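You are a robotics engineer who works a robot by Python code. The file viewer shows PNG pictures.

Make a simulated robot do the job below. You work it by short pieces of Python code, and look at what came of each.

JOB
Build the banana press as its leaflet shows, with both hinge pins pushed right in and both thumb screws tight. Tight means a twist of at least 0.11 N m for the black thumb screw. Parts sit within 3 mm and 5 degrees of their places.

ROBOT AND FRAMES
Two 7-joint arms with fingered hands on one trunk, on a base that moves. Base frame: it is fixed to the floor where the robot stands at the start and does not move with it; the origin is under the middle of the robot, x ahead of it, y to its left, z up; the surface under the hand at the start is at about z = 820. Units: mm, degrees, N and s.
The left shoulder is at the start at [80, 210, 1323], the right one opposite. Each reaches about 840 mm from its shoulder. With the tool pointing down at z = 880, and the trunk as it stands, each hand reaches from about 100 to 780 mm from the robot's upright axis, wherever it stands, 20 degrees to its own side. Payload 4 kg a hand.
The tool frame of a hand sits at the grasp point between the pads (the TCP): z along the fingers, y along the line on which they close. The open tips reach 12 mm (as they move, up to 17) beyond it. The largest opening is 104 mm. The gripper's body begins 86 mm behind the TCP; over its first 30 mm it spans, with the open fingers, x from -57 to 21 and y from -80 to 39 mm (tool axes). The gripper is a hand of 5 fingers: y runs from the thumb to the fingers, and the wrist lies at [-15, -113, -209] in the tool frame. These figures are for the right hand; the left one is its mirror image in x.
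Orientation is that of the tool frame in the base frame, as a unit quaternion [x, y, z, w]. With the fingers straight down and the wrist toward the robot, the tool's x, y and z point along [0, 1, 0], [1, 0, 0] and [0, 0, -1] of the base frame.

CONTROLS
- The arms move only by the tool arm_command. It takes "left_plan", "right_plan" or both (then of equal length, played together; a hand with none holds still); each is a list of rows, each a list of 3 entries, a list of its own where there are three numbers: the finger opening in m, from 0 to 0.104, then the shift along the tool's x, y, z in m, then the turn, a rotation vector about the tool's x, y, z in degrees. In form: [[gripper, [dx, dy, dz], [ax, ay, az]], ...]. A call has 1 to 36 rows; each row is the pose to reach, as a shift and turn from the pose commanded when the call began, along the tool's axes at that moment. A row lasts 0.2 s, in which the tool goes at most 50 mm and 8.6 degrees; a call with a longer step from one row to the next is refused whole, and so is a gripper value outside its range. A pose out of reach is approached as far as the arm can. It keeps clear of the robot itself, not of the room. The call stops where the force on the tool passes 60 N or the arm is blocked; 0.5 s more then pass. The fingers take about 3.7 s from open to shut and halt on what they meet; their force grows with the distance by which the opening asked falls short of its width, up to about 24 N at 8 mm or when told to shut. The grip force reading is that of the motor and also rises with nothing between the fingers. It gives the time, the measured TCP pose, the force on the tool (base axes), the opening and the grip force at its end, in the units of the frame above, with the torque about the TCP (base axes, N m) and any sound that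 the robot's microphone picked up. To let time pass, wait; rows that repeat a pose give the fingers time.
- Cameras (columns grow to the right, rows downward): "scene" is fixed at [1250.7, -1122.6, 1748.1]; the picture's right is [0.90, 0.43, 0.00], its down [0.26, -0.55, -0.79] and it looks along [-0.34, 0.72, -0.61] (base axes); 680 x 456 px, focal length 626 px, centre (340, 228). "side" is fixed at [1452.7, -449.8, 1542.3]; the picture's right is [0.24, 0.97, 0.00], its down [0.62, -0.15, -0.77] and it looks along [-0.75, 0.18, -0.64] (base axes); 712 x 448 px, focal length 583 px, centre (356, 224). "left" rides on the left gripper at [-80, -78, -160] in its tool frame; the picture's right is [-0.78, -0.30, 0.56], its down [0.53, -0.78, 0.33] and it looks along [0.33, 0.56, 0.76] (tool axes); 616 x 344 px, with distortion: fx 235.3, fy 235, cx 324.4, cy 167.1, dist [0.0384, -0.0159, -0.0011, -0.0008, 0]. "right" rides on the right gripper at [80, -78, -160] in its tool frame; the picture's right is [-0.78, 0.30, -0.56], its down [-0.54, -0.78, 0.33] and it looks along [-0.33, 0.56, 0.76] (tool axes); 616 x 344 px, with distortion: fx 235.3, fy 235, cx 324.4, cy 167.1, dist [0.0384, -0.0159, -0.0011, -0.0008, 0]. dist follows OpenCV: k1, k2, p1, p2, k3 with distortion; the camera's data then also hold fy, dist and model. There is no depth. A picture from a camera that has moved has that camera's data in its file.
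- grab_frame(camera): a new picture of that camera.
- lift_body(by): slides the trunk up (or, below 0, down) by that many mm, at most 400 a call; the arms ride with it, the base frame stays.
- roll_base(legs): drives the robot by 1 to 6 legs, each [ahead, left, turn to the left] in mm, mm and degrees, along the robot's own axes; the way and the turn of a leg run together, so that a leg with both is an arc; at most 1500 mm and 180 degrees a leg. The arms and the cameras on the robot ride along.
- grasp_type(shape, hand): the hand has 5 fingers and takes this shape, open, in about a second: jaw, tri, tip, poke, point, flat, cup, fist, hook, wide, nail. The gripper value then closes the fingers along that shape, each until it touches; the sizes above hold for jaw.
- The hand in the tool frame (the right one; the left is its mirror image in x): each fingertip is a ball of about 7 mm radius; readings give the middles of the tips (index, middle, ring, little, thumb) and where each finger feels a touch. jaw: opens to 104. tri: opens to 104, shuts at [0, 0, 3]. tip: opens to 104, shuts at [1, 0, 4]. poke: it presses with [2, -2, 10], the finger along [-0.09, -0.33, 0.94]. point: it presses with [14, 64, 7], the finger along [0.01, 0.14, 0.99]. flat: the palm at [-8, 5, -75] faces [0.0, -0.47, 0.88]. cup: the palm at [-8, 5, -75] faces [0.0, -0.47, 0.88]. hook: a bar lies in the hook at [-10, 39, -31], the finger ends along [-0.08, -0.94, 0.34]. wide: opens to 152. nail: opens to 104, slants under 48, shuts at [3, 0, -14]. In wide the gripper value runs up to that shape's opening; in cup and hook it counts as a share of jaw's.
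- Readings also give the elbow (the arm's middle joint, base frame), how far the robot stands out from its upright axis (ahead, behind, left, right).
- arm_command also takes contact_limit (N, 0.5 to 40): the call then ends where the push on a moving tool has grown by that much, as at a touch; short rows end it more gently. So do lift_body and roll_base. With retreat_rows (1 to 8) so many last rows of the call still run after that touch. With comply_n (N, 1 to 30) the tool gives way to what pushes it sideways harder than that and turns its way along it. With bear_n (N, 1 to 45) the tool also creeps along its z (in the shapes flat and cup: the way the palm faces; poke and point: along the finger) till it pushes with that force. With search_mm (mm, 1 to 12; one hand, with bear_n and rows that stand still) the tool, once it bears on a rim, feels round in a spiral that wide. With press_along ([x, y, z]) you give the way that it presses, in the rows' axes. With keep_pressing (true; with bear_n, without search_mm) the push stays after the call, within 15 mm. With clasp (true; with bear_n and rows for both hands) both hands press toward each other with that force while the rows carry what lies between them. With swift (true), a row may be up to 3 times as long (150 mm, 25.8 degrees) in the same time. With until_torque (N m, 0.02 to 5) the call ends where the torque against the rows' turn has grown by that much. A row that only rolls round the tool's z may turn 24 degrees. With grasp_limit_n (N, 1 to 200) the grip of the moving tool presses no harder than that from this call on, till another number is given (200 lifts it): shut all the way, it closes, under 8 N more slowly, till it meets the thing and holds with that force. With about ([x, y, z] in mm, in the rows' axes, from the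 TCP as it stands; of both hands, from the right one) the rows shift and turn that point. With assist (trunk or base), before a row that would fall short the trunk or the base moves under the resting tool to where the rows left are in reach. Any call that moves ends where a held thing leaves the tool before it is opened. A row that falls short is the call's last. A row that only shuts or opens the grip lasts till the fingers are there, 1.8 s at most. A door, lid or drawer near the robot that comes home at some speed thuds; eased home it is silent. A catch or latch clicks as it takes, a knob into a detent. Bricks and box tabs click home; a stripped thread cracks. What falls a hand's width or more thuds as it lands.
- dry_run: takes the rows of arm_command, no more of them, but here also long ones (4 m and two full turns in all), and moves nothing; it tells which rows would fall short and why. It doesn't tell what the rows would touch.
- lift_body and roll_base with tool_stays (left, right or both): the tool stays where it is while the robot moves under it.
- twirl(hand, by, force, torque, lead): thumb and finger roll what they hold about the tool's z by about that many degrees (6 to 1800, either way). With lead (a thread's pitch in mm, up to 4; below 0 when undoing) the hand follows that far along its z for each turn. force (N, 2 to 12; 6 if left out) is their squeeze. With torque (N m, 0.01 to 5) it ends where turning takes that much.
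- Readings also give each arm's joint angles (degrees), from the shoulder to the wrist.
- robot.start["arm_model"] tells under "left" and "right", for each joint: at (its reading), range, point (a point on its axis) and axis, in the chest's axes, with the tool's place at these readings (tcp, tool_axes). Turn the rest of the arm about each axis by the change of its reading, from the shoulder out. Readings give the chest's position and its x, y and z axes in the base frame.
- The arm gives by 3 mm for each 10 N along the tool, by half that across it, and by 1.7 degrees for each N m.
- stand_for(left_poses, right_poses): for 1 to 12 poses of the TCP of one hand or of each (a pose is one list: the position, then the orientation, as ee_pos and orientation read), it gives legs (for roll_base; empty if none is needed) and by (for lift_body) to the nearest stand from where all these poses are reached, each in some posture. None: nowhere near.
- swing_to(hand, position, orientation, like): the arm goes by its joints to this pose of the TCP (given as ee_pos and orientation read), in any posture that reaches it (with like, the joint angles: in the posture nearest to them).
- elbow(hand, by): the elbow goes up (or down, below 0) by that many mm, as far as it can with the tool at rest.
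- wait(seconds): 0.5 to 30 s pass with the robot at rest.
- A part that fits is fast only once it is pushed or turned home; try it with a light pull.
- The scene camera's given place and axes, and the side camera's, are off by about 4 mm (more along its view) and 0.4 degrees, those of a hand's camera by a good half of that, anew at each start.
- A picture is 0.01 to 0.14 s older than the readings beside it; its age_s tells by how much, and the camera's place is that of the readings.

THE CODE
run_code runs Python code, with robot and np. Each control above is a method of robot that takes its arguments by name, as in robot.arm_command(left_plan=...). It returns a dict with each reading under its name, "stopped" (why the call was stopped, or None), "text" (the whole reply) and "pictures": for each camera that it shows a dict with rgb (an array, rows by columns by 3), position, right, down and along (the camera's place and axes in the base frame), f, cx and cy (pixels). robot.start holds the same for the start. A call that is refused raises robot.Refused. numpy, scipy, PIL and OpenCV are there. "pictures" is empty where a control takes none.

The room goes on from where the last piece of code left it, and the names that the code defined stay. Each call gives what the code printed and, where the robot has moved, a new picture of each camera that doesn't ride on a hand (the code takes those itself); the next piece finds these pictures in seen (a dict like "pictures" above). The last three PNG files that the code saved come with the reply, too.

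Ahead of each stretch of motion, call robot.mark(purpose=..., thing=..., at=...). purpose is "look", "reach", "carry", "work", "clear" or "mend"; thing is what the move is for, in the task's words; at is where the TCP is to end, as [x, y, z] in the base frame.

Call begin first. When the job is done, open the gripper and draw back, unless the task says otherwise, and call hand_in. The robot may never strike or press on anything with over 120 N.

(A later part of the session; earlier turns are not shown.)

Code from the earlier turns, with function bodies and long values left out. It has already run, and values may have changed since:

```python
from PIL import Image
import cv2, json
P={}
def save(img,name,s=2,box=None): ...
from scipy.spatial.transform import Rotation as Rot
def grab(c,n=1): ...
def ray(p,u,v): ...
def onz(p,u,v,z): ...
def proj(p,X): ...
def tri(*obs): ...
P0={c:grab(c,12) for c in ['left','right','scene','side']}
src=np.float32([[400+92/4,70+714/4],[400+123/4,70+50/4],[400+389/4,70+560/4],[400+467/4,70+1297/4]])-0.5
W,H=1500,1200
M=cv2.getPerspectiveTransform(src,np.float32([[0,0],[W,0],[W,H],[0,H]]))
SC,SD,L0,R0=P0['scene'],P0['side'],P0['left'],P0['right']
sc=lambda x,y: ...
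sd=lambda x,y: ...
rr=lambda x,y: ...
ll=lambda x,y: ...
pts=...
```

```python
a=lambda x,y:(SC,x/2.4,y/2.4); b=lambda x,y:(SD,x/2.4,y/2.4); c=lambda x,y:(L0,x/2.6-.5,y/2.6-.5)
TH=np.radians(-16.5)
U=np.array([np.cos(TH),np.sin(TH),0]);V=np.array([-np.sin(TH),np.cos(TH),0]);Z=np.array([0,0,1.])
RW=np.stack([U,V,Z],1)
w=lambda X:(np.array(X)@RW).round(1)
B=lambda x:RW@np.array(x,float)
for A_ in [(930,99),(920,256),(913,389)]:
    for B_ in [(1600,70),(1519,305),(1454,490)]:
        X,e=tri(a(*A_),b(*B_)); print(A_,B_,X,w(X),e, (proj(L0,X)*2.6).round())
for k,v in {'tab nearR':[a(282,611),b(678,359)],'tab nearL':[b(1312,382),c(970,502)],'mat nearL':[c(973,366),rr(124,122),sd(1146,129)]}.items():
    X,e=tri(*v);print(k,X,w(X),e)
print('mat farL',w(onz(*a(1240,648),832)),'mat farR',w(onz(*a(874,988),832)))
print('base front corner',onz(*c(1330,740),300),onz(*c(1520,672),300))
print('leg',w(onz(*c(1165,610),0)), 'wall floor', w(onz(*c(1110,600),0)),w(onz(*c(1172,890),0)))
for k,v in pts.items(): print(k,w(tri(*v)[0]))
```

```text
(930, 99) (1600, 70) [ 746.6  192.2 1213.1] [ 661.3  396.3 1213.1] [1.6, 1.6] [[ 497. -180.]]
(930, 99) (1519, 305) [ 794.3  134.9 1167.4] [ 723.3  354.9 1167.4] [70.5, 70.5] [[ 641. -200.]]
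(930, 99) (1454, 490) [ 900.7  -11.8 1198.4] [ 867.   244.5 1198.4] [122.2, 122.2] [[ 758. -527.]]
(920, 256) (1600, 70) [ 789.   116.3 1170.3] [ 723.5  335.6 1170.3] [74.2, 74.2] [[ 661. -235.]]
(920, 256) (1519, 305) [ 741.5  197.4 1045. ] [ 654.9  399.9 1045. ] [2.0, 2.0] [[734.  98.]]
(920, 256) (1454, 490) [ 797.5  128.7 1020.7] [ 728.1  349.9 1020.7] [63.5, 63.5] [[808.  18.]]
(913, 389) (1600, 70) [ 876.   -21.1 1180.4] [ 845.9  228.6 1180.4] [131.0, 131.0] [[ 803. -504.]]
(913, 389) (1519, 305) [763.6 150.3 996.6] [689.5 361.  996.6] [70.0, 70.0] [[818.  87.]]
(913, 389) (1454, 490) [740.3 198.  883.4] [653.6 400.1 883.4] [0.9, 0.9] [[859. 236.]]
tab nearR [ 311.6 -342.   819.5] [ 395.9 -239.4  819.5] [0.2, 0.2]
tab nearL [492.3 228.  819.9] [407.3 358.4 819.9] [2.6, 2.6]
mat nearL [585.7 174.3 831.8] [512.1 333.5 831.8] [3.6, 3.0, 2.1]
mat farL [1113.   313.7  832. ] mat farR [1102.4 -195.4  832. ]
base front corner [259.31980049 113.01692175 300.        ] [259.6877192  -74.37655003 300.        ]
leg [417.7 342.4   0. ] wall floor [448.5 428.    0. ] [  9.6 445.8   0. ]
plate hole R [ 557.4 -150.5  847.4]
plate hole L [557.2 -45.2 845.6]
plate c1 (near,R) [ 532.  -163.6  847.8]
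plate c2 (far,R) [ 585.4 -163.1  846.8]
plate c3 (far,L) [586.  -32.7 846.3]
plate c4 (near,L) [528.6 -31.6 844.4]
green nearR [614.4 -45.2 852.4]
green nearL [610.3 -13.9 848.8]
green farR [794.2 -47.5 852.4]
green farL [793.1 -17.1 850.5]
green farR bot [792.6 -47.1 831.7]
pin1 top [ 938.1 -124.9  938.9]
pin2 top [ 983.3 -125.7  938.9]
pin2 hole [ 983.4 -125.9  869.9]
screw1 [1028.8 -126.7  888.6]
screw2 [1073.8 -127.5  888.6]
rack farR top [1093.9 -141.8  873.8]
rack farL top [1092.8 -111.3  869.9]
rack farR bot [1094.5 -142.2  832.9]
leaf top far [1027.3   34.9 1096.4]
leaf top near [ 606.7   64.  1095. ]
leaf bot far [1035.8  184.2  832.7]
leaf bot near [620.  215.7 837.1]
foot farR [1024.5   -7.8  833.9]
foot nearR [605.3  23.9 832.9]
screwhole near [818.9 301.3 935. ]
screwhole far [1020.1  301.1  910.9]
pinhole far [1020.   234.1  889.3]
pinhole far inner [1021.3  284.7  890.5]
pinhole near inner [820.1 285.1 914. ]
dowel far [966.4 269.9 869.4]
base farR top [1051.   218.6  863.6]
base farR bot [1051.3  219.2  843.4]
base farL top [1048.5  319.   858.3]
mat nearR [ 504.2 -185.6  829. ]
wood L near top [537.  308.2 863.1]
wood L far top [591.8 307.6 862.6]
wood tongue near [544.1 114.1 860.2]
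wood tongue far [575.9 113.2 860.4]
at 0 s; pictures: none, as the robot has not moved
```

```python
def gam(x,g=0.55): return 255*(np.clip(x,0,255)/255)**g
SC=grab('scene',30);SD=grab('side',30);R0=grab('right',20);L0=grab('left',20)
save(gam(SC['rgb']),'a.png',12,(380,170,510,290));save(gam(SD['rgb']),'b.png',8,(500,225,650,420))
i1=Image.fromarray(gam(R0['rgb']).astype(np.uint8)).crop((210,0,350,75)).resize((1400,750),Image.LANCZOS)
i2=Image.fromarray(gam(L0['rgb']).astype(np.uint8)).crop((325,0,465,75)).resize((1400,750),Image.LANCZOS)
Image.fromarray(np.vstack([i1,i2])).save('c.png')
print(w(onz(*a(1470,648),883)),w(onz(*b(1706,1005),883)),w(onz(*a(1520,492),1045)),w(onz(*a(1586,313),1213)))
```

```text
[1284.2  389.6  883. ] [1092.3  409.1  883. ] [1279.9  393.7 1045. ] [1284.1  384.1 1213. ]
at 0 s; pictures: a.png, b.png, c.png
```

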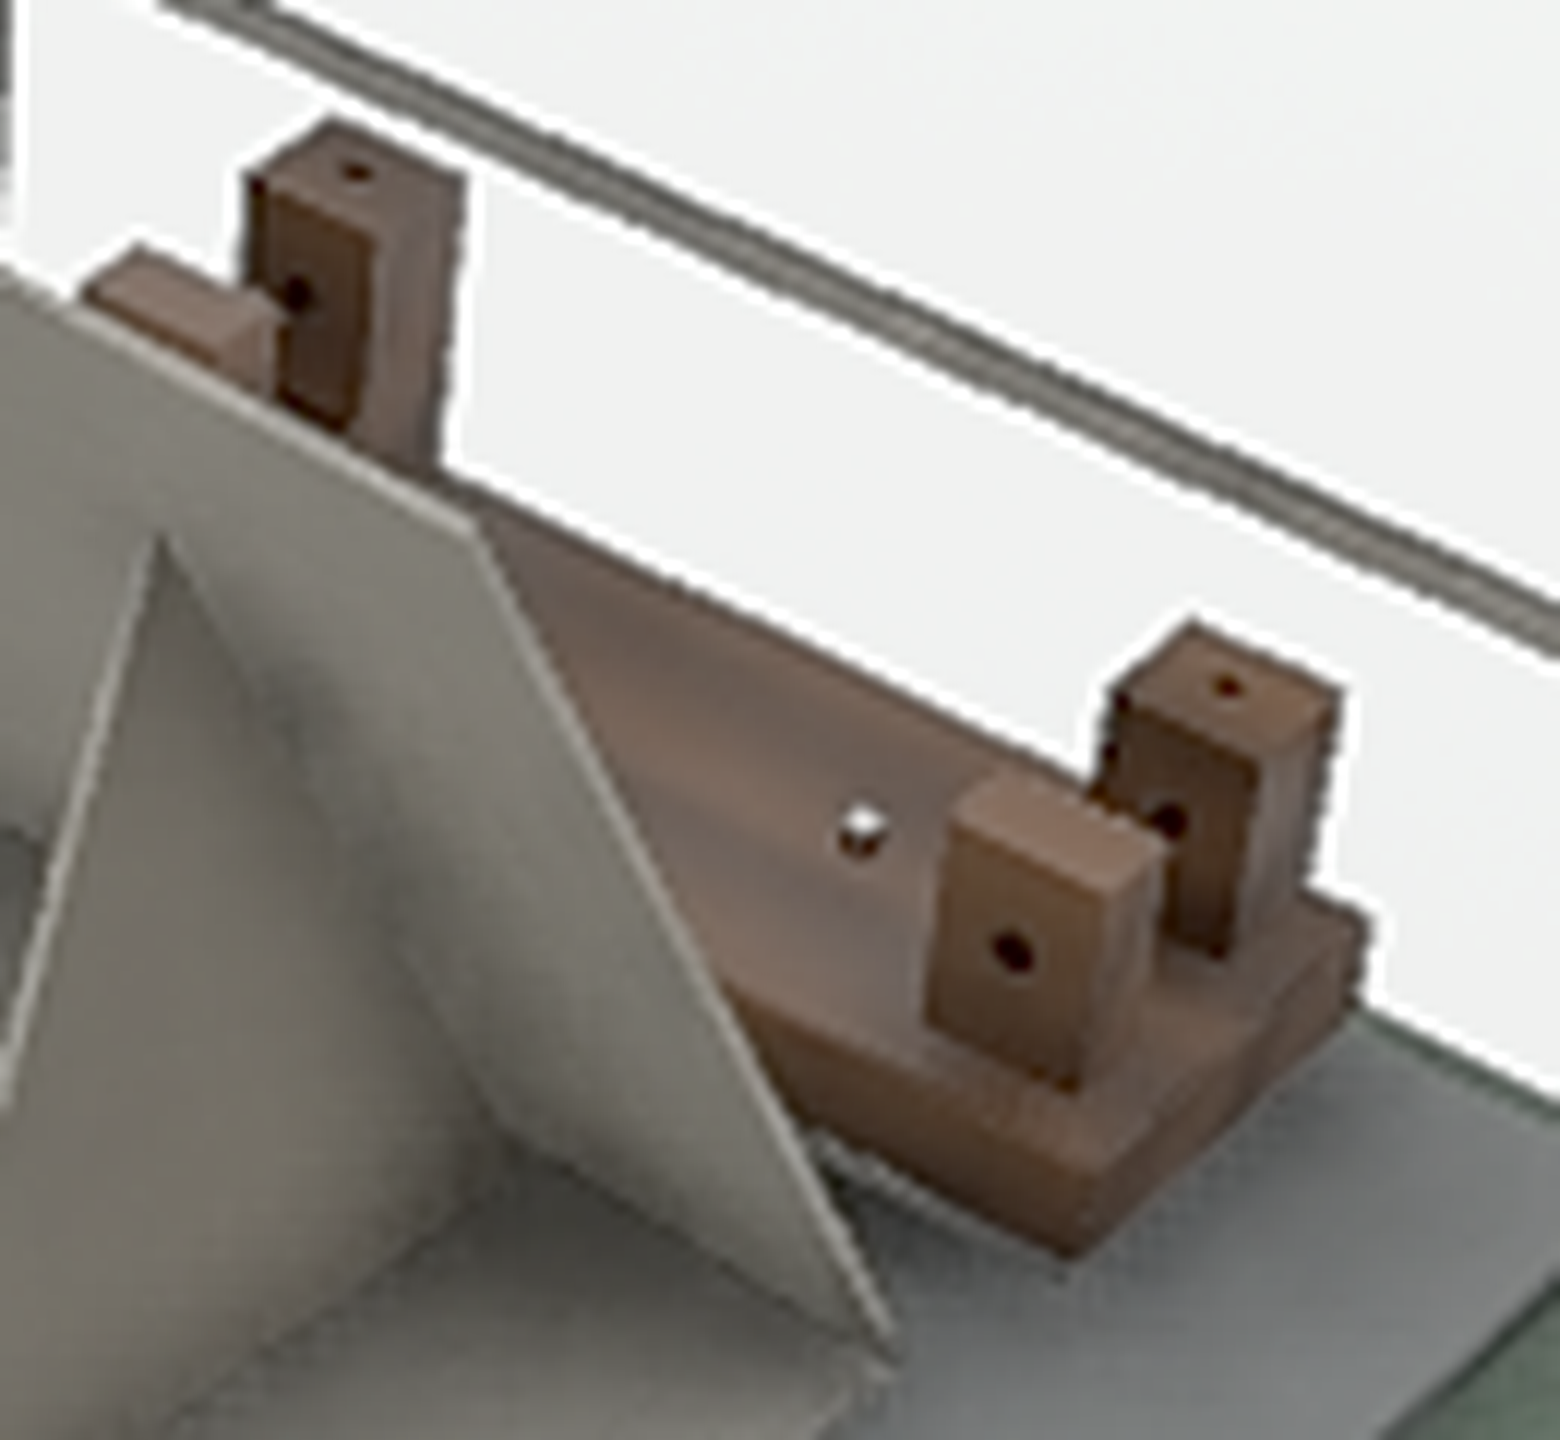

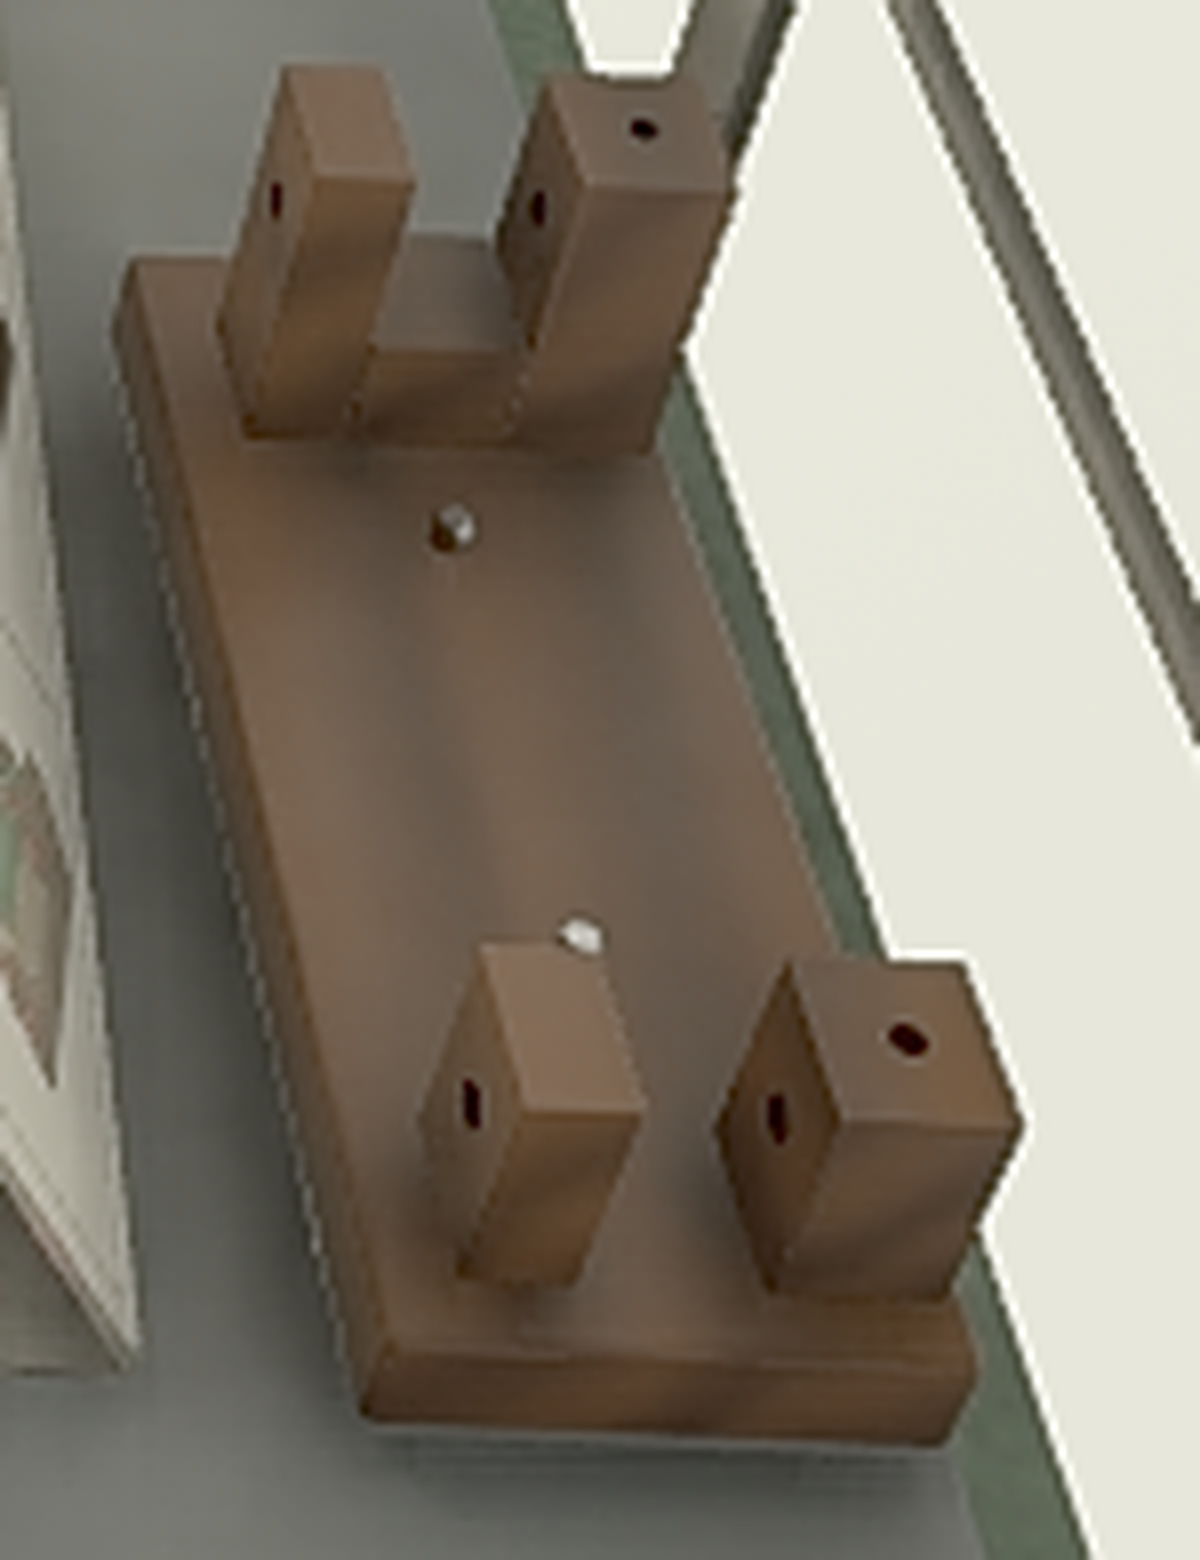

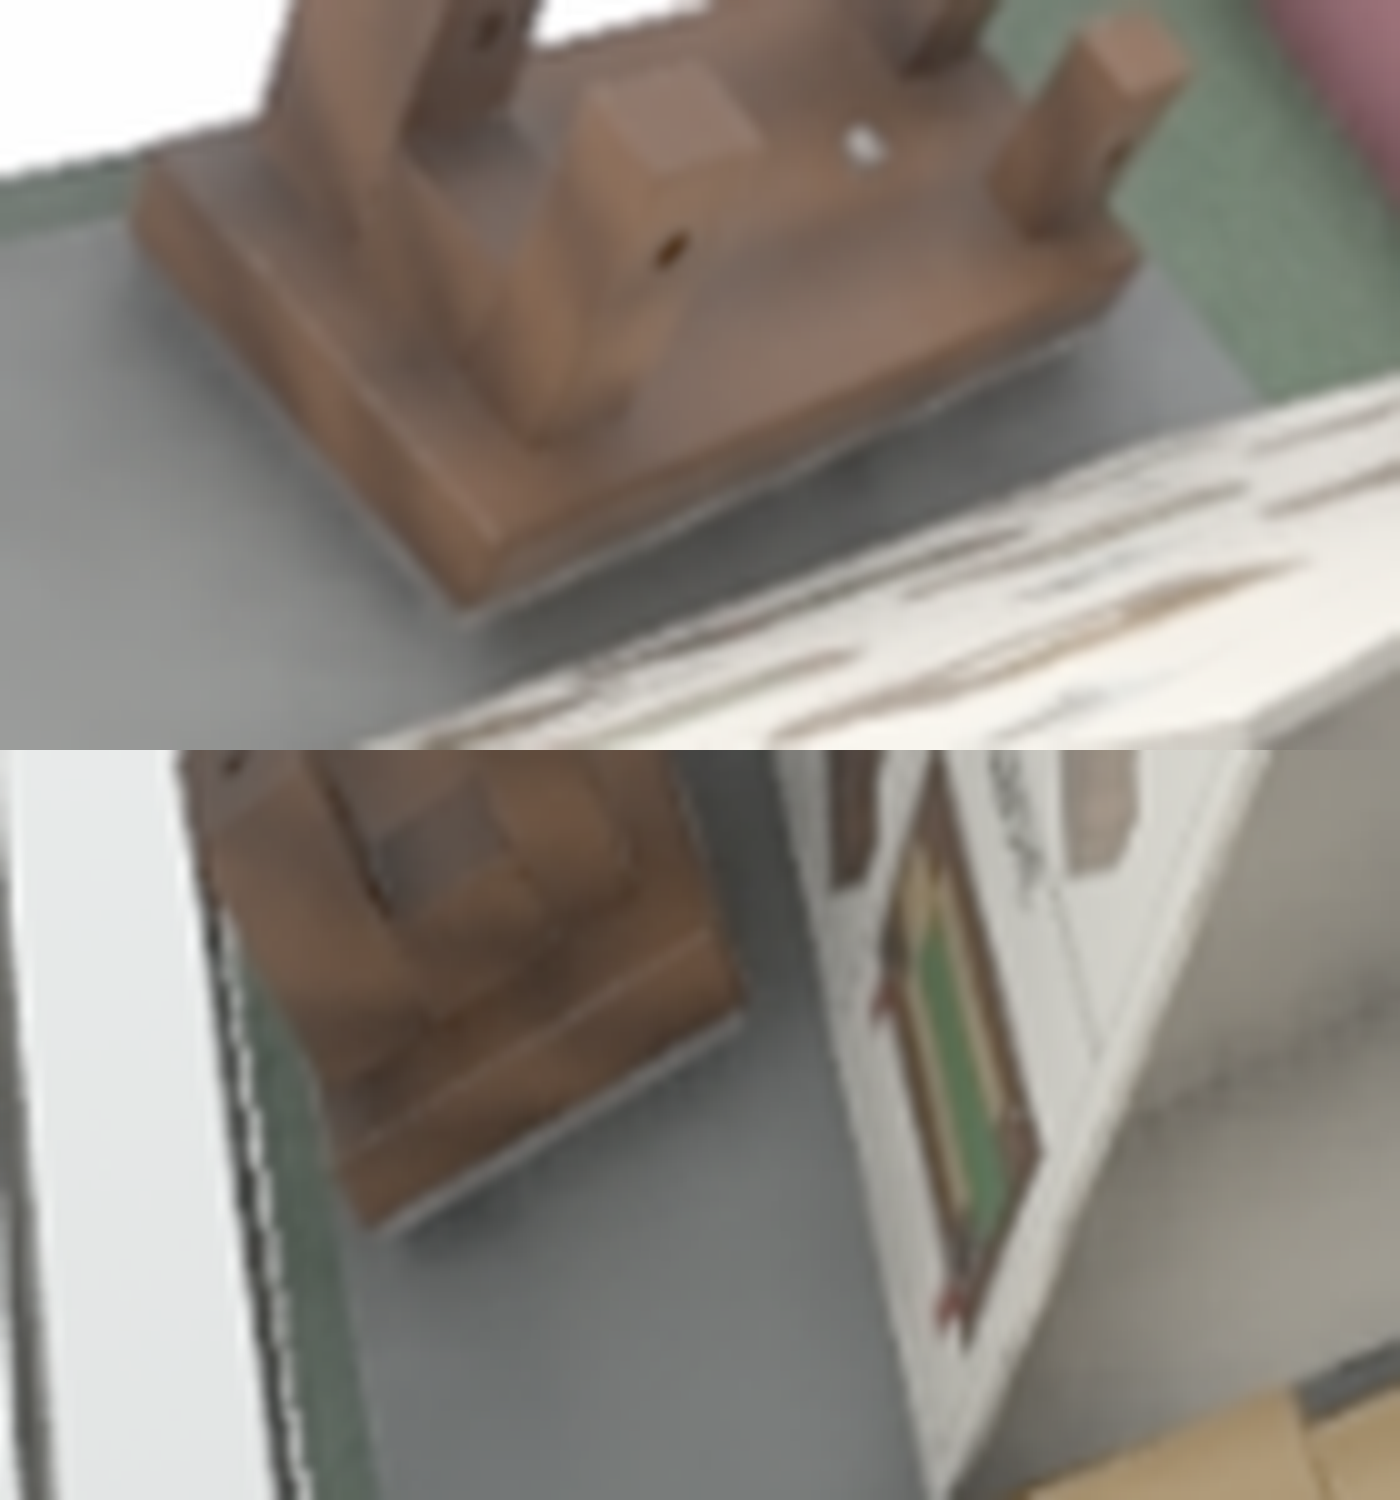

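```python
from scipy.optimize import least_squares
from scipy.spatial.transform import Slerp, RotationSpline
from scipy.interpolate import PchipInterpolator, CubicSpline
AM=robot.start['arm_model']; ST=dict(robot.start)
def fk(h,q):
    m=AM[h];R=np.eye(3);t=np.zeros(3);ps=[];ax=[]
    for i in range(7):
        p=np.array(m['point'][i]);a_=np.array(m['axis'][i]);a_=a_/np.linalg.norm(a_)
        ps.append(R@p+t);ax.append(R@a_)
        Ri=Rot.from_rotvec(a_*np.radians(q[i]-m['at'][i])).as_matrix()
        t=R@(p-Ri@p)+t;R=R@Ri
    return R@np.array(m['tcp'])+t,R@np.array(m['tool_axes']).T,np.array(ps),np.array(ax)
def rz(d): return Rot.from_euler('z',d,degrees=True).as_matrix()
def rx(d): return Rot.from_euler('x',d,degrees=True).as_matrix()
def ry(d): return Rot.from_euler('y',d,degrees=True).as_matrix()
D0=np.array([[0,1,0],[1,0,0],[0,0,-1.]]).T
def down(yaw): return rz(yaw)@D0     # W frame: tool y at heading yaw
def ik(h,stand,p,R,q0=None,w3=0.05):
    u,v,hd,zc=stand;Rc=rz(hd);tc=np.array([u,v,zc])+Rc@np.array([3,0,0.])
    pl=Rc.T@(np.array(p,float)-tc);Rl=Rc.T@R
    rg=np.array(AM[h]['range']);q0=np.clip(np.array(AM[h]['at'] if q0 is None else q0,float),rg[:,0]+.5,rg[:,1]-.5)
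    def f(q):
        P_,R_,ps,ax=fk(h,q)
        return np.r_[P_-pl,5*np.degrees(Rot.from_matrix(R_@Rl.T).as_rotvec()),0.01*(q-q0),w3*0.1*q[2]]
    s=least_squares(f,q0,bounds=(rg[:,0],rg[:,1]))
    ps=fk(h,s.x)[2]@Rc.T+tc
    return s.x.round(0),round(float(np.linalg.norm(s.fun[:6])),1),ps[[1,3,5]].round(0)
def pose(h,r=None):
    r=r or ST
    return RW.T@np.array(r[h+'_ee_pos'],float),RW.T@Rot.from_quat(r[h+'_orientation']).as_matrix()
def stand():
    x,y,hd=ST['robot x, y, heading'];p=RW.T@np.array([x,y,0.]);return (p[0],p[1],hd+16.5,ST['chest position'][2])
def q7(p,R): return [float(x) for x in np.r_[B(p),Rot.from_matrix(RW@R).as_quat()]]
Rg=ry(-18)@down(90)
print(Rg.round(2))
for st in [(110,80,-30,1200),(110,80,-30,1250),(110,80,-45,1323),(110,80,-45,1250),(110,60,-20,1150),(110,40,-30,1200)]:
    print(st,*ik('left',st,(912,269,856),Rg))
Rp=rz(-180)@Rg
for st in [(110,-300,-30,1200),(130,-350,-30,1250),(200,-450,0,1250),(200,-450,-20,1250),(300,-520,20,1250),(400,-540,20,1323)]:
    print(st,*ik('left',st,(758,-136,856),Rp))
print(robot.stand_for(left_poses=[q7((912,269,856),Rg)])['text'])
print(robot.dry_run(left_plan=[[0.104,[0,0.1,0],[0,0,0]]]))
```

```text
[[-0.95  0.    0.31]
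 [ 0.    1.    0.  ]
 [-0.31  0.   -0.95]]
(110, 80, -30, 1200) [ 24.  61.  -5.  28. -36. -80. 108.] 0.0 [[ 285.  222. 1200.]
 [ 536.  198. 1037.]
 [ 833.  156. 1050.]]
(110, 80, -30, 1250) [ 25.  62.  -9.  17. -33. -72. 115.] 0.0 [[ 285.  222. 1250.]
 [ 539.  201. 1091.]
 [ 833.  156. 1050.]]
(110, 80, -45, 1323) [ 45.  53.  -7.  19. -37. -64. 116.] 0.0 [[ 315.  172. 1323.]
 [ 543.  172. 1126.]
 [ 833.  156. 1050.]]
(110, 80, -45, 1250) [ 43.  50.   2.  38. -41. -75. 104.] 0.0 [[ 315.  172. 1250.]
 [ 533.  162. 1043.]
 [ 833.  156. 1050.]]
(110, 60, -20, 1150) [ 14.  72. -10.  16. -30. -80. 109.] 0.0 [[ 257.  230. 1150.]
 [ 536.  204. 1041.]
 [ 833.  156. 1050.]]
(110, 40, -30, 1200) [ 28.  60.  -3.  30. -36. -78. 104.] 0.0 [[ 285.  182. 1200.]
 [ 534.  175. 1032.]
 [ 833.  156. 1050.]]
(110, -300, -30, 1200) [  42.   67.   12.   16.   21. -108.  -96.] 0.0 [[ 285. -158. 1200.]
 [ 549. -106. 1066.]
 [ 837.  -23. 1050.]]
(130, -350, -30, 1250) [  49.   68.   13.    4.   17. -101. -105.] 0.0 [[ 305. -208. 1250.]
 [ 563. -125. 1122.]
 [ 837.  -23. 1050.]]
(200, -450, 0, 1250) [  21.   71.   15.    2.   14.  -99. -108.] 23.8 [[ 280. -240. 1250.]
 [ 540. -145. 1133.]
 [ 810.  -32. 1062.]]
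(200, -450, -20, 1250) [  46.   62.    9.   16.   18. -110. -111.] 0.0 [[ 347. -280. 1250.]
 [ 578. -169. 1092.]
 [ 837.  -23. 1050.]]
(300, -520, 20, 1250) [   7.   71.   13.    2.   12. -101. -113.] 24.8 [[ 304. -295. 1250.]
 [ 553. -174. 1133.]
 [ 810.  -35. 1063.]]
(400, -540, 20, 1323) [  13.   55.    5.   15.   17. -105. -120.] 0.0 [[ 404. -315. 1323.]
 [ 600. -188. 1135.]
 [ 837.  -23. 1050.]]
legs: [[150.0, 0.0, 0.0], [0.0, 0.0, -60.0]]
by: -200.0
{'stopped': None, 'text': 'every row is in reach\nleft fingertips at the last pose, as now bent (base frame): [[535.0, 195.0, 1091.0], [536.0, 212.0, 1090.0], [537.0, 229.0, 1094.0], [534.0, 244.0, 1113.0], [418.0, 201.0, 1092.0]]', 'every row is in reach': '', 'left fingertips at the last pose, as now bent (base frame)': [[535.0, 195.0, 1091.0], [536.0, 212.0, 1090.0], [537.0, 229.0, 1094.0], [534.0, 244.0, 1113.0], [418.0, 201.0, 1092.0]], 'pictures': {}}
at 0 s; pictures: scene, side
```

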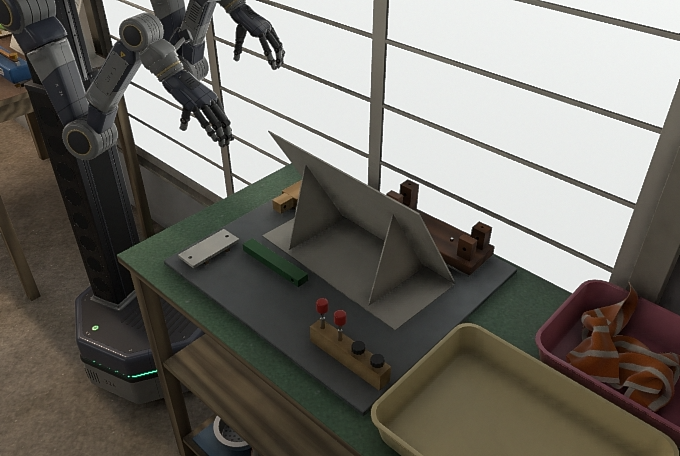

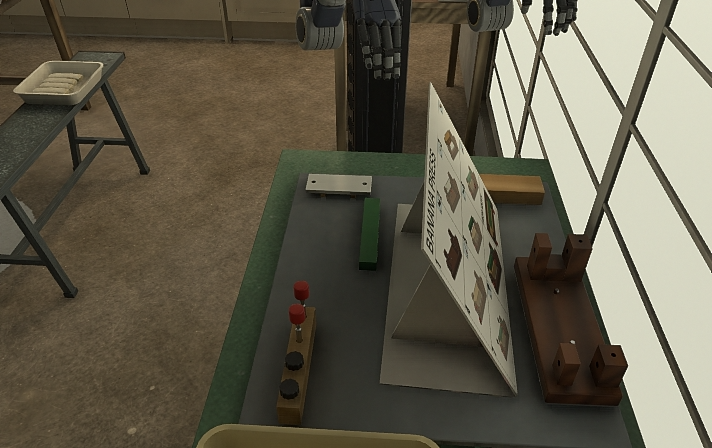

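```python
def onv(p,u,v,val,ax=1):
    o,d=ray(p,u,v);o=RW.T@o;d=RW.T@d;return (o+d*(val-o[ax])/d[ax]).round(1)
print('sill',onv(*a(325,350),415),onv(*a(540,478),410),onv(*c(1055,550),405),onv(*c(1120,894),410))
print('floor',w(onz(*a(365,533),0)),w(onz(*a(398,547),0)))
for z in (250,300,350):
    print(z,[onz(*a(*q),z)[:2].round() for q in [(182,712),(190,812),(300,862),(368,852)]],[onz(*c(*q),z)[:2].round() for q in [(1330,740),(1520,672)]],[onz(*rr(*q),z)[:2].round() for q in [(103,595),(248,635)]])
print('shelf',onv(*a(392,872),-225),onv(*a(440,1050),-225),onv(*c(1110,530),425,0),onv(*c(1165,580),425,0))
LEAF=np.array([[1027.3,34.9,1096.4],[606.7,64,1095],[620,215.7,833],[1035.8,184.2,833]])
def handcam(h,p,R):
    s=-1 if h=='left' else 1
    ref=P[h];p0,R0_=pose(h,robot.start);Rb=RW@R0_
    cam=dict(ref);T=RW@R@Rb.T
    cam['position']=B(p)+T@(ref['position']-B(p0))
    for k in ('right','down','along'):cam[k]=T@ref[k]
    return cam
for p_,yw,pt in [((740,265,1060),-10,30),((760,260,1060),-15,35),((760,260,1080),-15,40)]:
    R_=rz(yw)@ry(-pt)@D0;cam=handcam('left',p_,R_)
    print(w(cam['position']),proj(cam,LEAF@RW.T).round().tolist(),proj(cam,np.array([[790,219,850],[790,319,850],[1050,219,850]])@RW.T).round().tolist())
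    print(ik('left',stand(),p_,R_),ik('left',(110,55,-35,1323),p_,R_))
```

```text
sill [-658.5  415.   417.7] [-69.3 410.  421.7] [457.9 405.  414.6] [ 89.5 410.  444.1]
floor [-681.5  423.5    0. ] [-597.   439.6    0. ]
250 [array([-240., -100.]), array([ -91., -241.]), array([  99., -246.]), array([ 168., -195.])] [array([257., 113.]), array([258., -85.])] [array([261.,  86.]), array([267., -90.])]
300 [array([-190., -134.]), array([ -46., -270.]), array([ 138., -275.]), array([ 204., -226.])] [array([259., 113.]), array([260., -74.])] [array([268.,  78.]), array([273., -90.])]
350 [array([-141., -169.]), array([  -1., -300.]), array([ 176., -304.]), array([ 240., -257.])] [array([261., 113.]), array([262., -64.])] [array([274.,  70.]), array([279., -89.])]
shelf [ 453.3 -225.   473.3] [ 458.1 -225.   149.9] [425.  304.5 585.9] [425.  302.6 251.5]
[ 581.2  210.1 1158.4] [[398.0, 18.0], [-78320.0, 30245.0], [599.0, 457.0], [401.0, 176.0]] [[450.0, 267.0], [387.0, 306.0], [382.0, 177.0]]
(array([ -9.,  56.,   6.,  39.,  31., -35., -40.]), 0.0, array([[  16.,  225., 1323.],
       [ 252.,  255., 1139.],
       [ 543.,  315., 1184.]])) (array([ 37.,  10.,  30., 110.,  38., -66., -42.]), 0.0, array([[ 296.,  181., 1323.],
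       [ 332.,  172., 1025.],
       [ 543.,  315., 1184.]]))
[ 589.2  221.3 1145.3] [[392.0, 46.0], [-241473.0, 109948.0], [597.0, 462.0], [401.0, 199.0]] [[461.0, 296.0], [393.0, 344.0], [382.0, 201.0]]
(array([-10.,  61.,  17.,  27.,  45., -33., -66.]), 0.0, array([[  16.,  225., 1323.],
       [ 268.,  250., 1162.],
       [ 558.,  330., 1166.]])) (array([ 37.,  12.,  31., 104.,  47., -65., -51.]), 0.0, array([[ 296.,  181., 1323.],
       [ 344.,  172., 1026.],
       [ 558.,  330., 1166.]]))
[ 582.6  223.  1151.4] [[407.0, 69.0], [-76255.0, 29634.0], [461.0, 322.0], [414.0, 219.0]] [[479.0, 324.0], [406.0, 372.0], [394.0, 220.0]]
(array([-10.,  59.,  19.,  32.,  51., -33., -71.]), 0.0, array([[  16.,  225., 1323.],
       [ 262.,  245., 1152.],
       [ 550.,  332., 1167.]])) (array([ 37.,  11.,  33., 105.,  53., -63., -54.]), 0.0, array([[ 296.,  181., 1323.],
       [ 339.,  171., 1026.],
       [ 550.,  332., 1167.]]))
at 0 s; pictures: none, as the robot has not moved
```

```python
GR={'left':104.,'right':104.}
def upd(r):
    for k,v in r.items():
        if k not in('pictures',): ST[k]=v
    return r
def rep(r,hs=('left','right')):
    print('stopped:',r.get('stopped'),'t',r.get('time'))
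    for h in hs:
        p,R=pose(h)
        print(h,p.round(1),'y',R[:,1].round(3),'z',R[:,2].round(3),'\n  F',w(ST[h+'_wrist_force']),'T',(RW.T@np.array(ST[h+'_torque'])).round(2),'open',ST[h+'_opening'],'gf',ST[h+'_grasp_force'],'\n  q',ST[h+'_joint angles'],'elb',w(ST[h+'_elbow']))
    known=('time','left_ee','right_ee','left_or','right_or','left_wr','right_wr','left_torq','right_torq','left_op','right_op','left_gr','right_gr','left_sh','right_sh','left_fingertips','right_fingertips','left_jo','right_jo','left_el','right_el','trunk','robot x','stands','chest')
    for l in r['text'].split('\n'):
        if not l.startswith(known): print('  >',l)
    print('  stand',np.round(stand(),1))
def path(p0,R0_,wps,vs=42.,ws=7.6,n=None,ease=True):
    ps=[np.array(p0,float)]+[np.array(x[0],float) for x in wps];Rs=[R0_]
    for x in wps: Rs.append(Rs[-1] if x[1] is None else x[1])
    d=[max(np.linalg.norm(ps[i+1]-ps[i])/vs,np.degrees(Rot.from_matrix(Rs[i].T@Rs[i+1]).magnitude())/ws,1e-3) for i in range(len(wps))]
    s=np.r_[0,np.cumsum(d)]
    fp=PchipInterpolator(s,np.array(ps));fr=Slerp(s,Rot.from_matrix(np.array(Rs)))
    ss=np.linspace(0,s[-1],600);pp=fp(ss);rq=fr(ss)
    dd=np.maximum(np.linalg.norm(np.diff(pp,axis=0),axis=1)/vs,np.degrees((rq[:-1].inv()*rq[1:]).magnitude())/ws)+1e-9
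    L=np.r_[0,np.cumsum(dd)]
    def prof(n):
        v=np.ones(n)
        if ease and n>=3:
            v[0]=v[-1]=0.45
            if n>=6: v[1]=v[-2]=0.8
        return v
    m=1
    while prof(m).sum()<L[-1]: m+=1
    if n: m=max(m,n)
    t=np.cumsum(prof(m));t=t/t[-1]*L[-1];si=np.clip(np.interp(t,L,ss),0,s[-1])
    return [(fp(x),fr(x).as_matrix()) for x in si]
def torows(h,poses,g=None,ref=None):
    p0,R0_=ref or pose(h);g=GR[h] if g is None else g
    gs=np.full(len(poses),g) if np.isscalar(g) else g
    return [[float(gi)/1000,[float(x) for x in R0_.T@(p-p0)/1000],[float(x) for x in np.degrees(Rot.from_matrix(R0_.T@R).as_rotvec())]] for (p,R),gi in zip(poses,gs)]
def go(h,wps,g=None,vs=42.,ws=7.6,n=None,hold=0,dry=False,quiet=False,ease=True,**kw):
    ps=path(*pose(h),wps,vs,ws,n,ease);ps+=ps[-1:]*hold
    rows=torows(h,ps,g)
    if dry:
        print(len(rows),'rows',robot.dry_run(**{h+'_plan':rows})['text']);return
    r=upd(robot.arm_command(**{h+'_plan':rows},**kw));GR[h]=rows[-1][0]*1000
    if not quiet: rep(r,(h,))
    return r
def mark(purpose,thing,p): robot.mark(purpose=purpose,thing=thing,at=[float(x) for x in B(p)])
Rl=rz(-8)@ry(-30)@D0
go('left',[((740,268,1060),Rl)],dry=True)
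mark('reach','press base',(740,268,1060))
r=go('left',[((740,268,1060),Rl)])
L1=grab('left',12);save(gam(L1['rgb'],0.8),'a.png',2.6)
```

```text
12 rows every row is in reach
left fingertips at the last pose, as now bent (base frame): [[830.0, 19.0, 1087.0], [838.0, 34.0, 1087.0], [844.0, 50.0, 1091.0], [839.0, 69.0, 1106.0], [740.0, 67.0, 1029.0]]
stopped: None t 3.0
left [ 740.1  268.1 1060.7] y [ 0.86  -0.112  0.498] z [ 0.494 -0.068 -0.867] 
  F [ 0.2 -0.3  0.2] T [ 0.03 -0.03  0.03] open 103.8 gf 0.0 
  q [-6.1, 54.2, -3.0, 42.7, 29.6, -33.7, -29.5] elb [ 246.1  268.7 1132.2]
  > left joints allow a turn about the tool's z of: [40.0, -90.0]
  stand [-2.1000e+00  1.1000e+00  1.6400e+01  1.3228e+03]
at 3 s; pictures: scene, side, a.png
```

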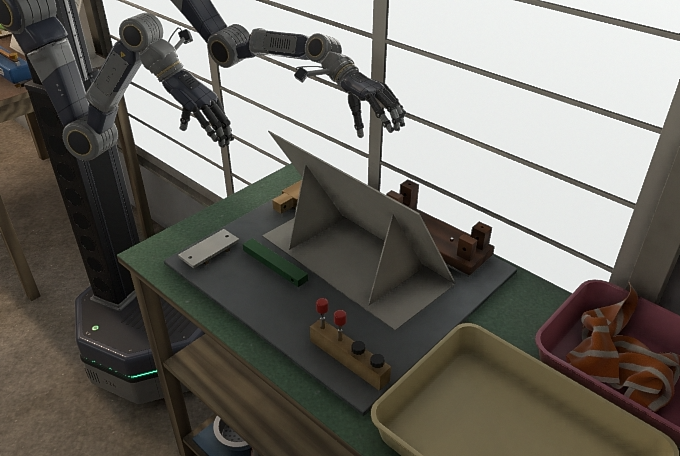

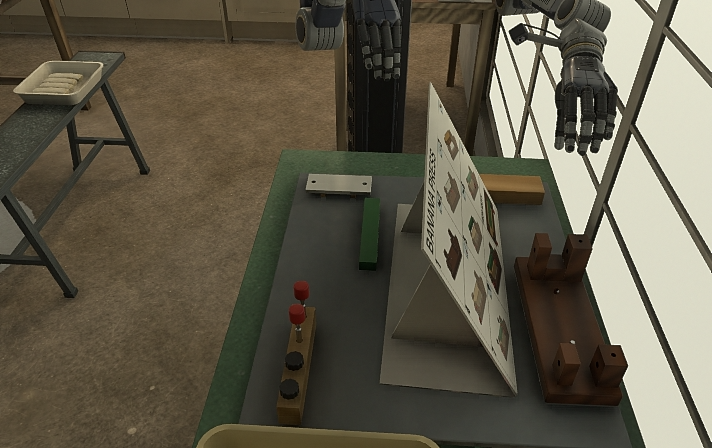

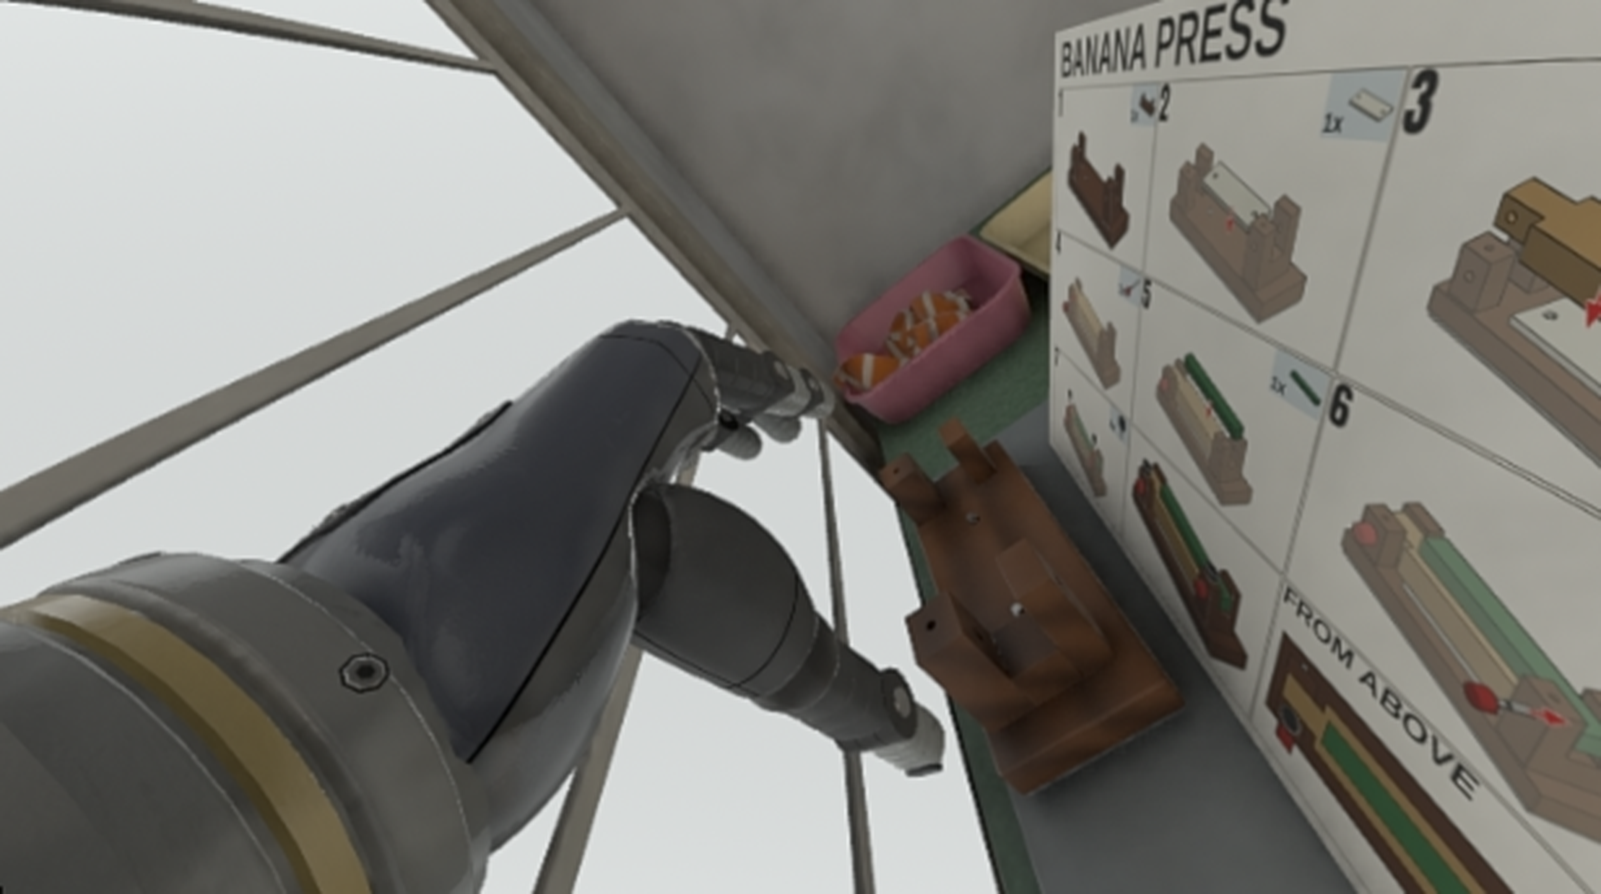

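```python
np.set_printoptions(suppress=True,linewidth=160)
def rect(p,O,E1,E2,W_,H_):
    xs,ys=np.meshgrid(np.linspace(0,1,W_),np.linspace(0,1,H_))
    X=np.array(O)[None]+xs.reshape(-1,1)*np.array(E1)[None]+ys.reshape(-1,1)*np.array(E2)[None]
    uv=proj(p,X@RW.T)-(0 if 'dist' in p else 0.5)
    uv=uv.reshape(H_,W_,2).astype(np.float32)
    return cv2.remap(p['rgb'].astype(np.float32),uv[...,0],uv[...,1],cv2.INTER_CUBIC)
save(gam(rect(L1,LEAF[0],LEAF[1]-LEAF[0],LEAF[3]-LEAF[0],1680,1220)*1.3,0.8),'a.png',1)
save(gam(L1['rgb']),'b.png',8,(325,150,475,320))
```

```text
at 3 s; pictures: a.png, b.png
```

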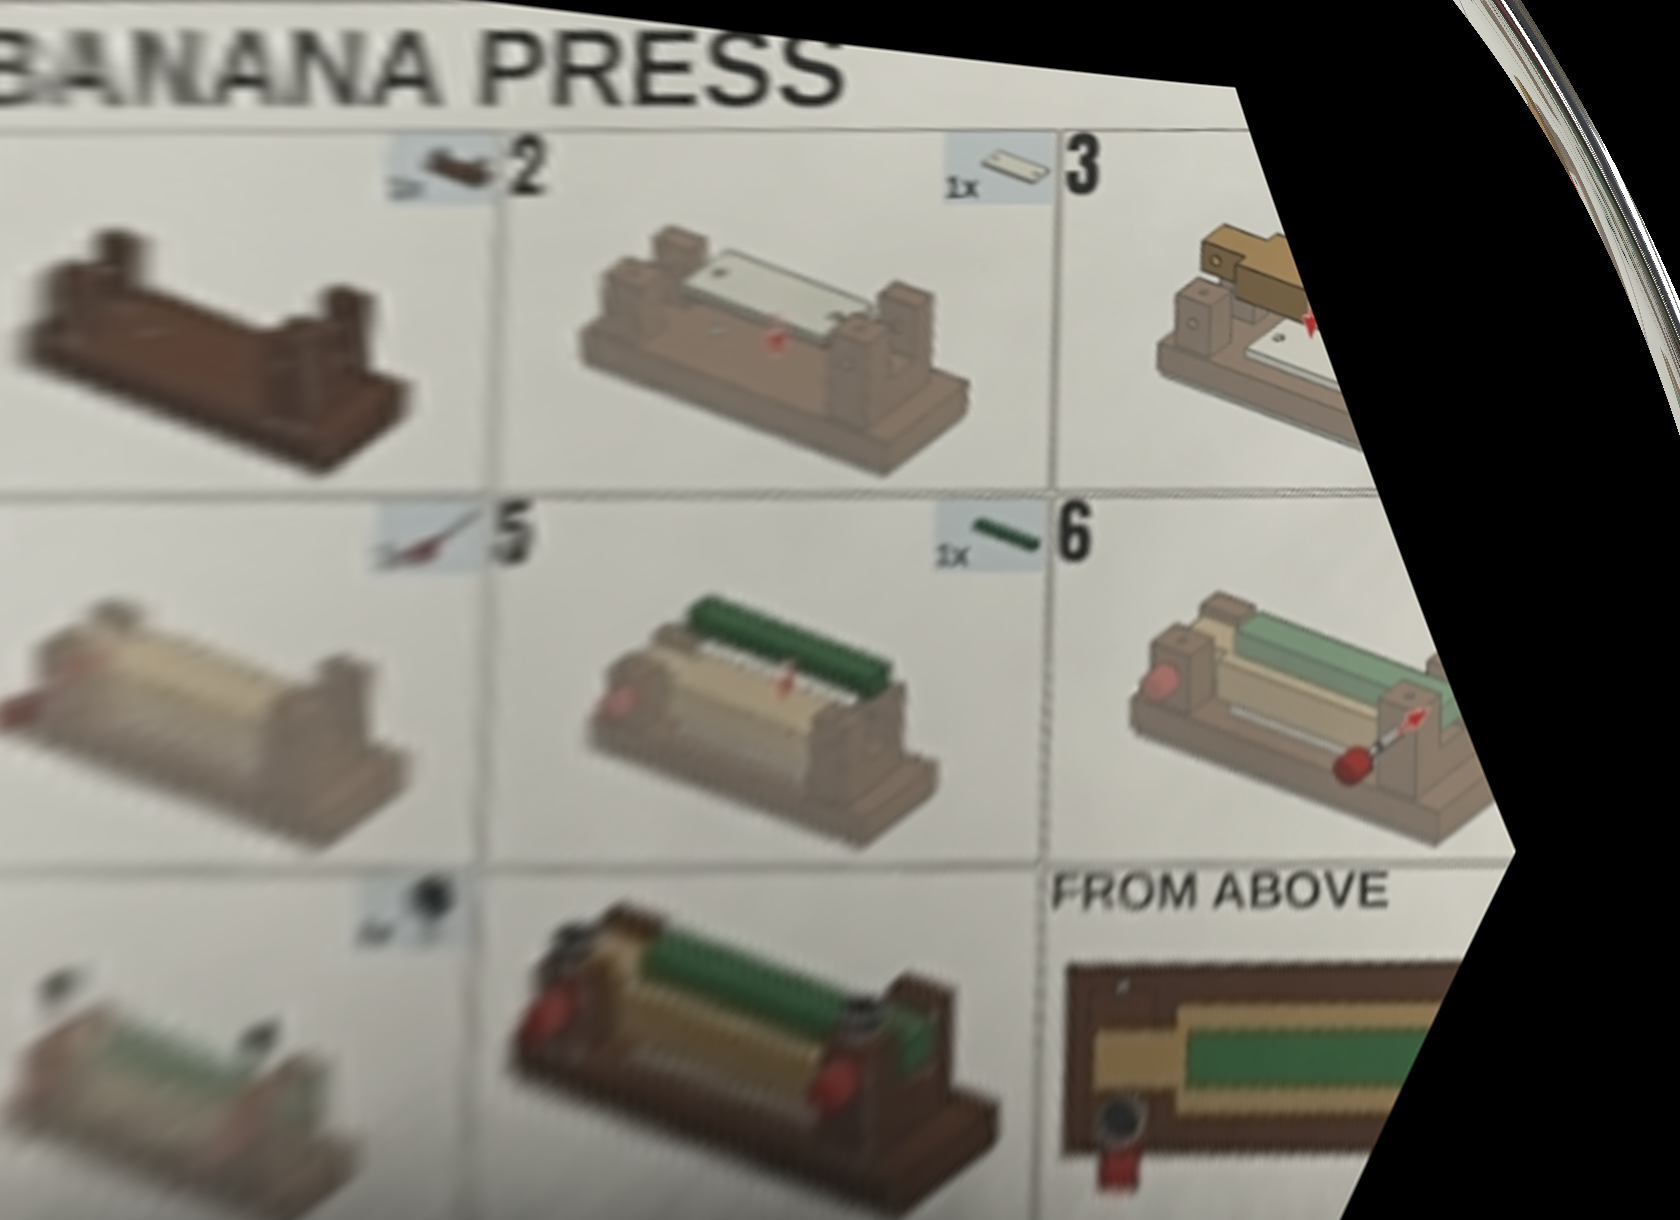

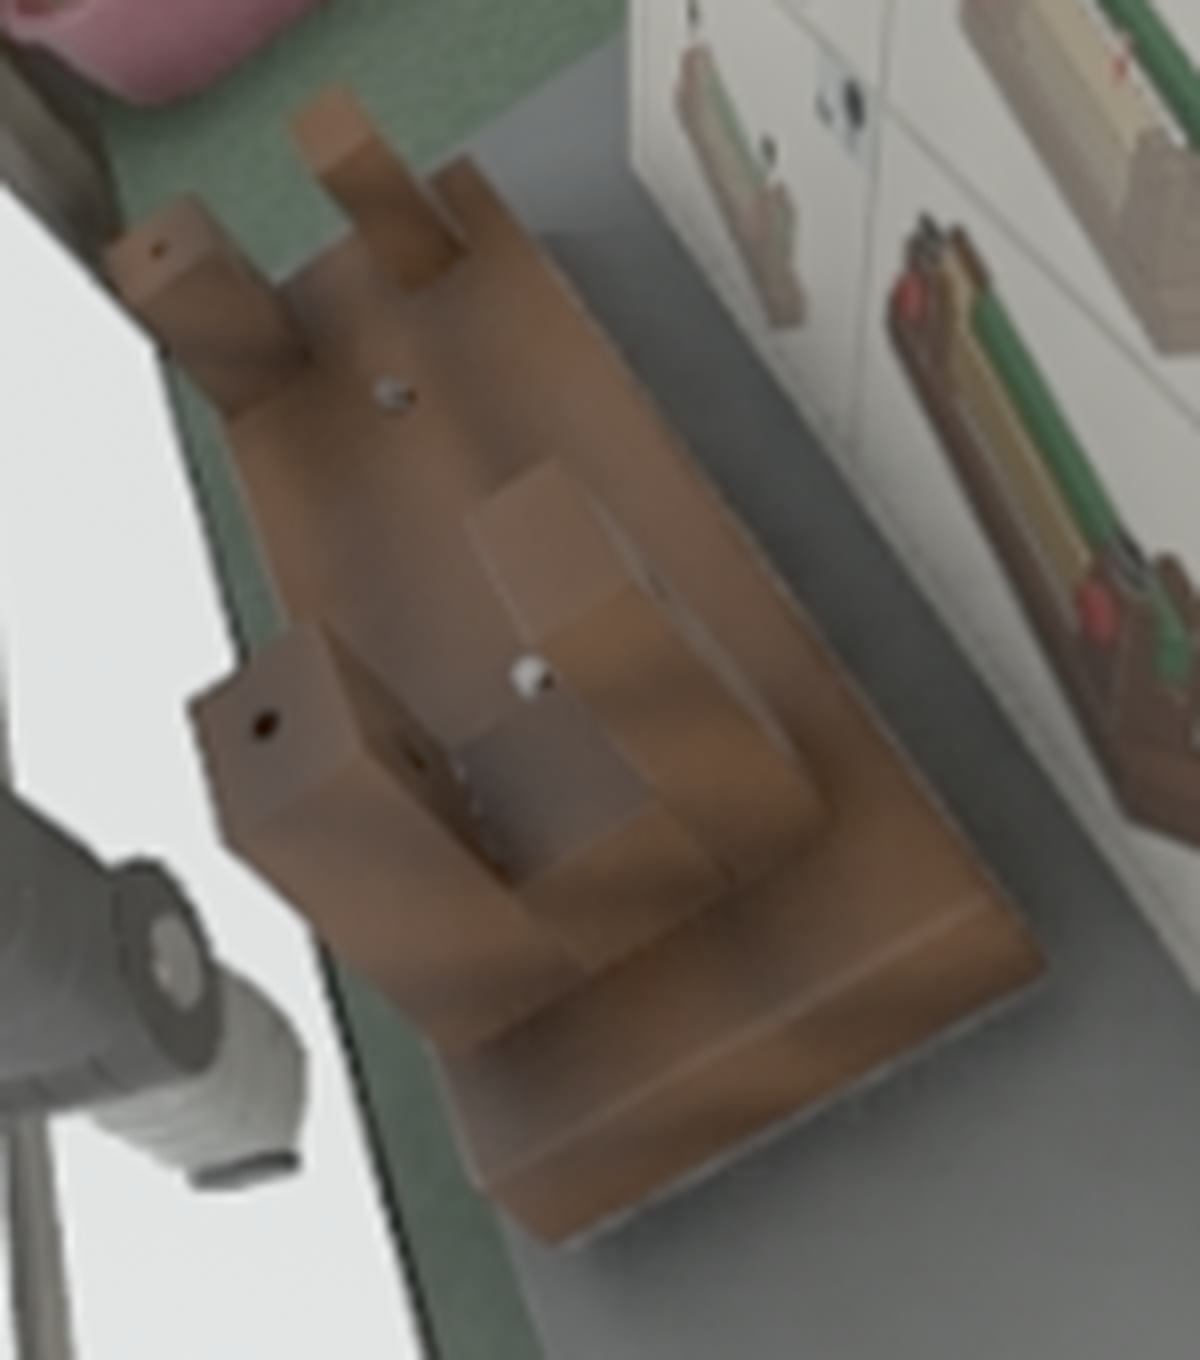

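```python
def leg(fr,to):
    th=to[2]-fr[2];d=rz(-fr[2])[:2,:2]@(np.array(to[:2])-np.array(fr[:2]))
    k=1 if abs(th)<1e-3 else 2*np.sin(np.radians(th/2))/np.radians(th)
    x=rz(-th/2)[:2,:2]@d/k;return [float(x[0]),float(x[1]),float(th)]
lg=leg((0,0,16.5),(112,55,-36));print(lg)
mark('reach','press base',(740,268,1060))
r=upd(robot.roll_base(legs=[lg],tool_stays='left'));rep(r)
L2=grab('left',8);R2=grab('right',8);save(gam(L2['rgb'],0.8),'a.png',2);save(gam(R2['rgb'],0.8),'b.png',2)
```

```text
[104.69230291539166, 75.79666298035826, -52.5]
stopped: None t 10.8
left [ 737.8  271.  1059.8] y [ 0.859 -0.118  0.499] z [ 0.494 -0.068 -0.867] 
  F [0.5 0.3 0.4] T [-0.03  0.    0.01] open 103.8 gf 0.1 
  q [42.4, 8.6, 25.1, 111.0, 37.9, -65.4, -39.7] elb [ 325.6  174.2 1025.1]
right [ 402.9 -342.9 1082.3] y [ 0.812 -0.583 -0.001] z [-0.003 -0.002 -1.   ] 
  F [0.4 0.3 0.7] T [-0.03 -0.02 -0.01] open 103.6 gf 0.1 
  q [4.5, 25.6, -15.1, 117.4, -0.3, -105.8, 11.0] elb [ 137.  -239.3 1046.7]
  stand [ 112.1   51.7  -35.8 1323.9]
at 11 s; pictures: scene, side, a.png, b.png
```

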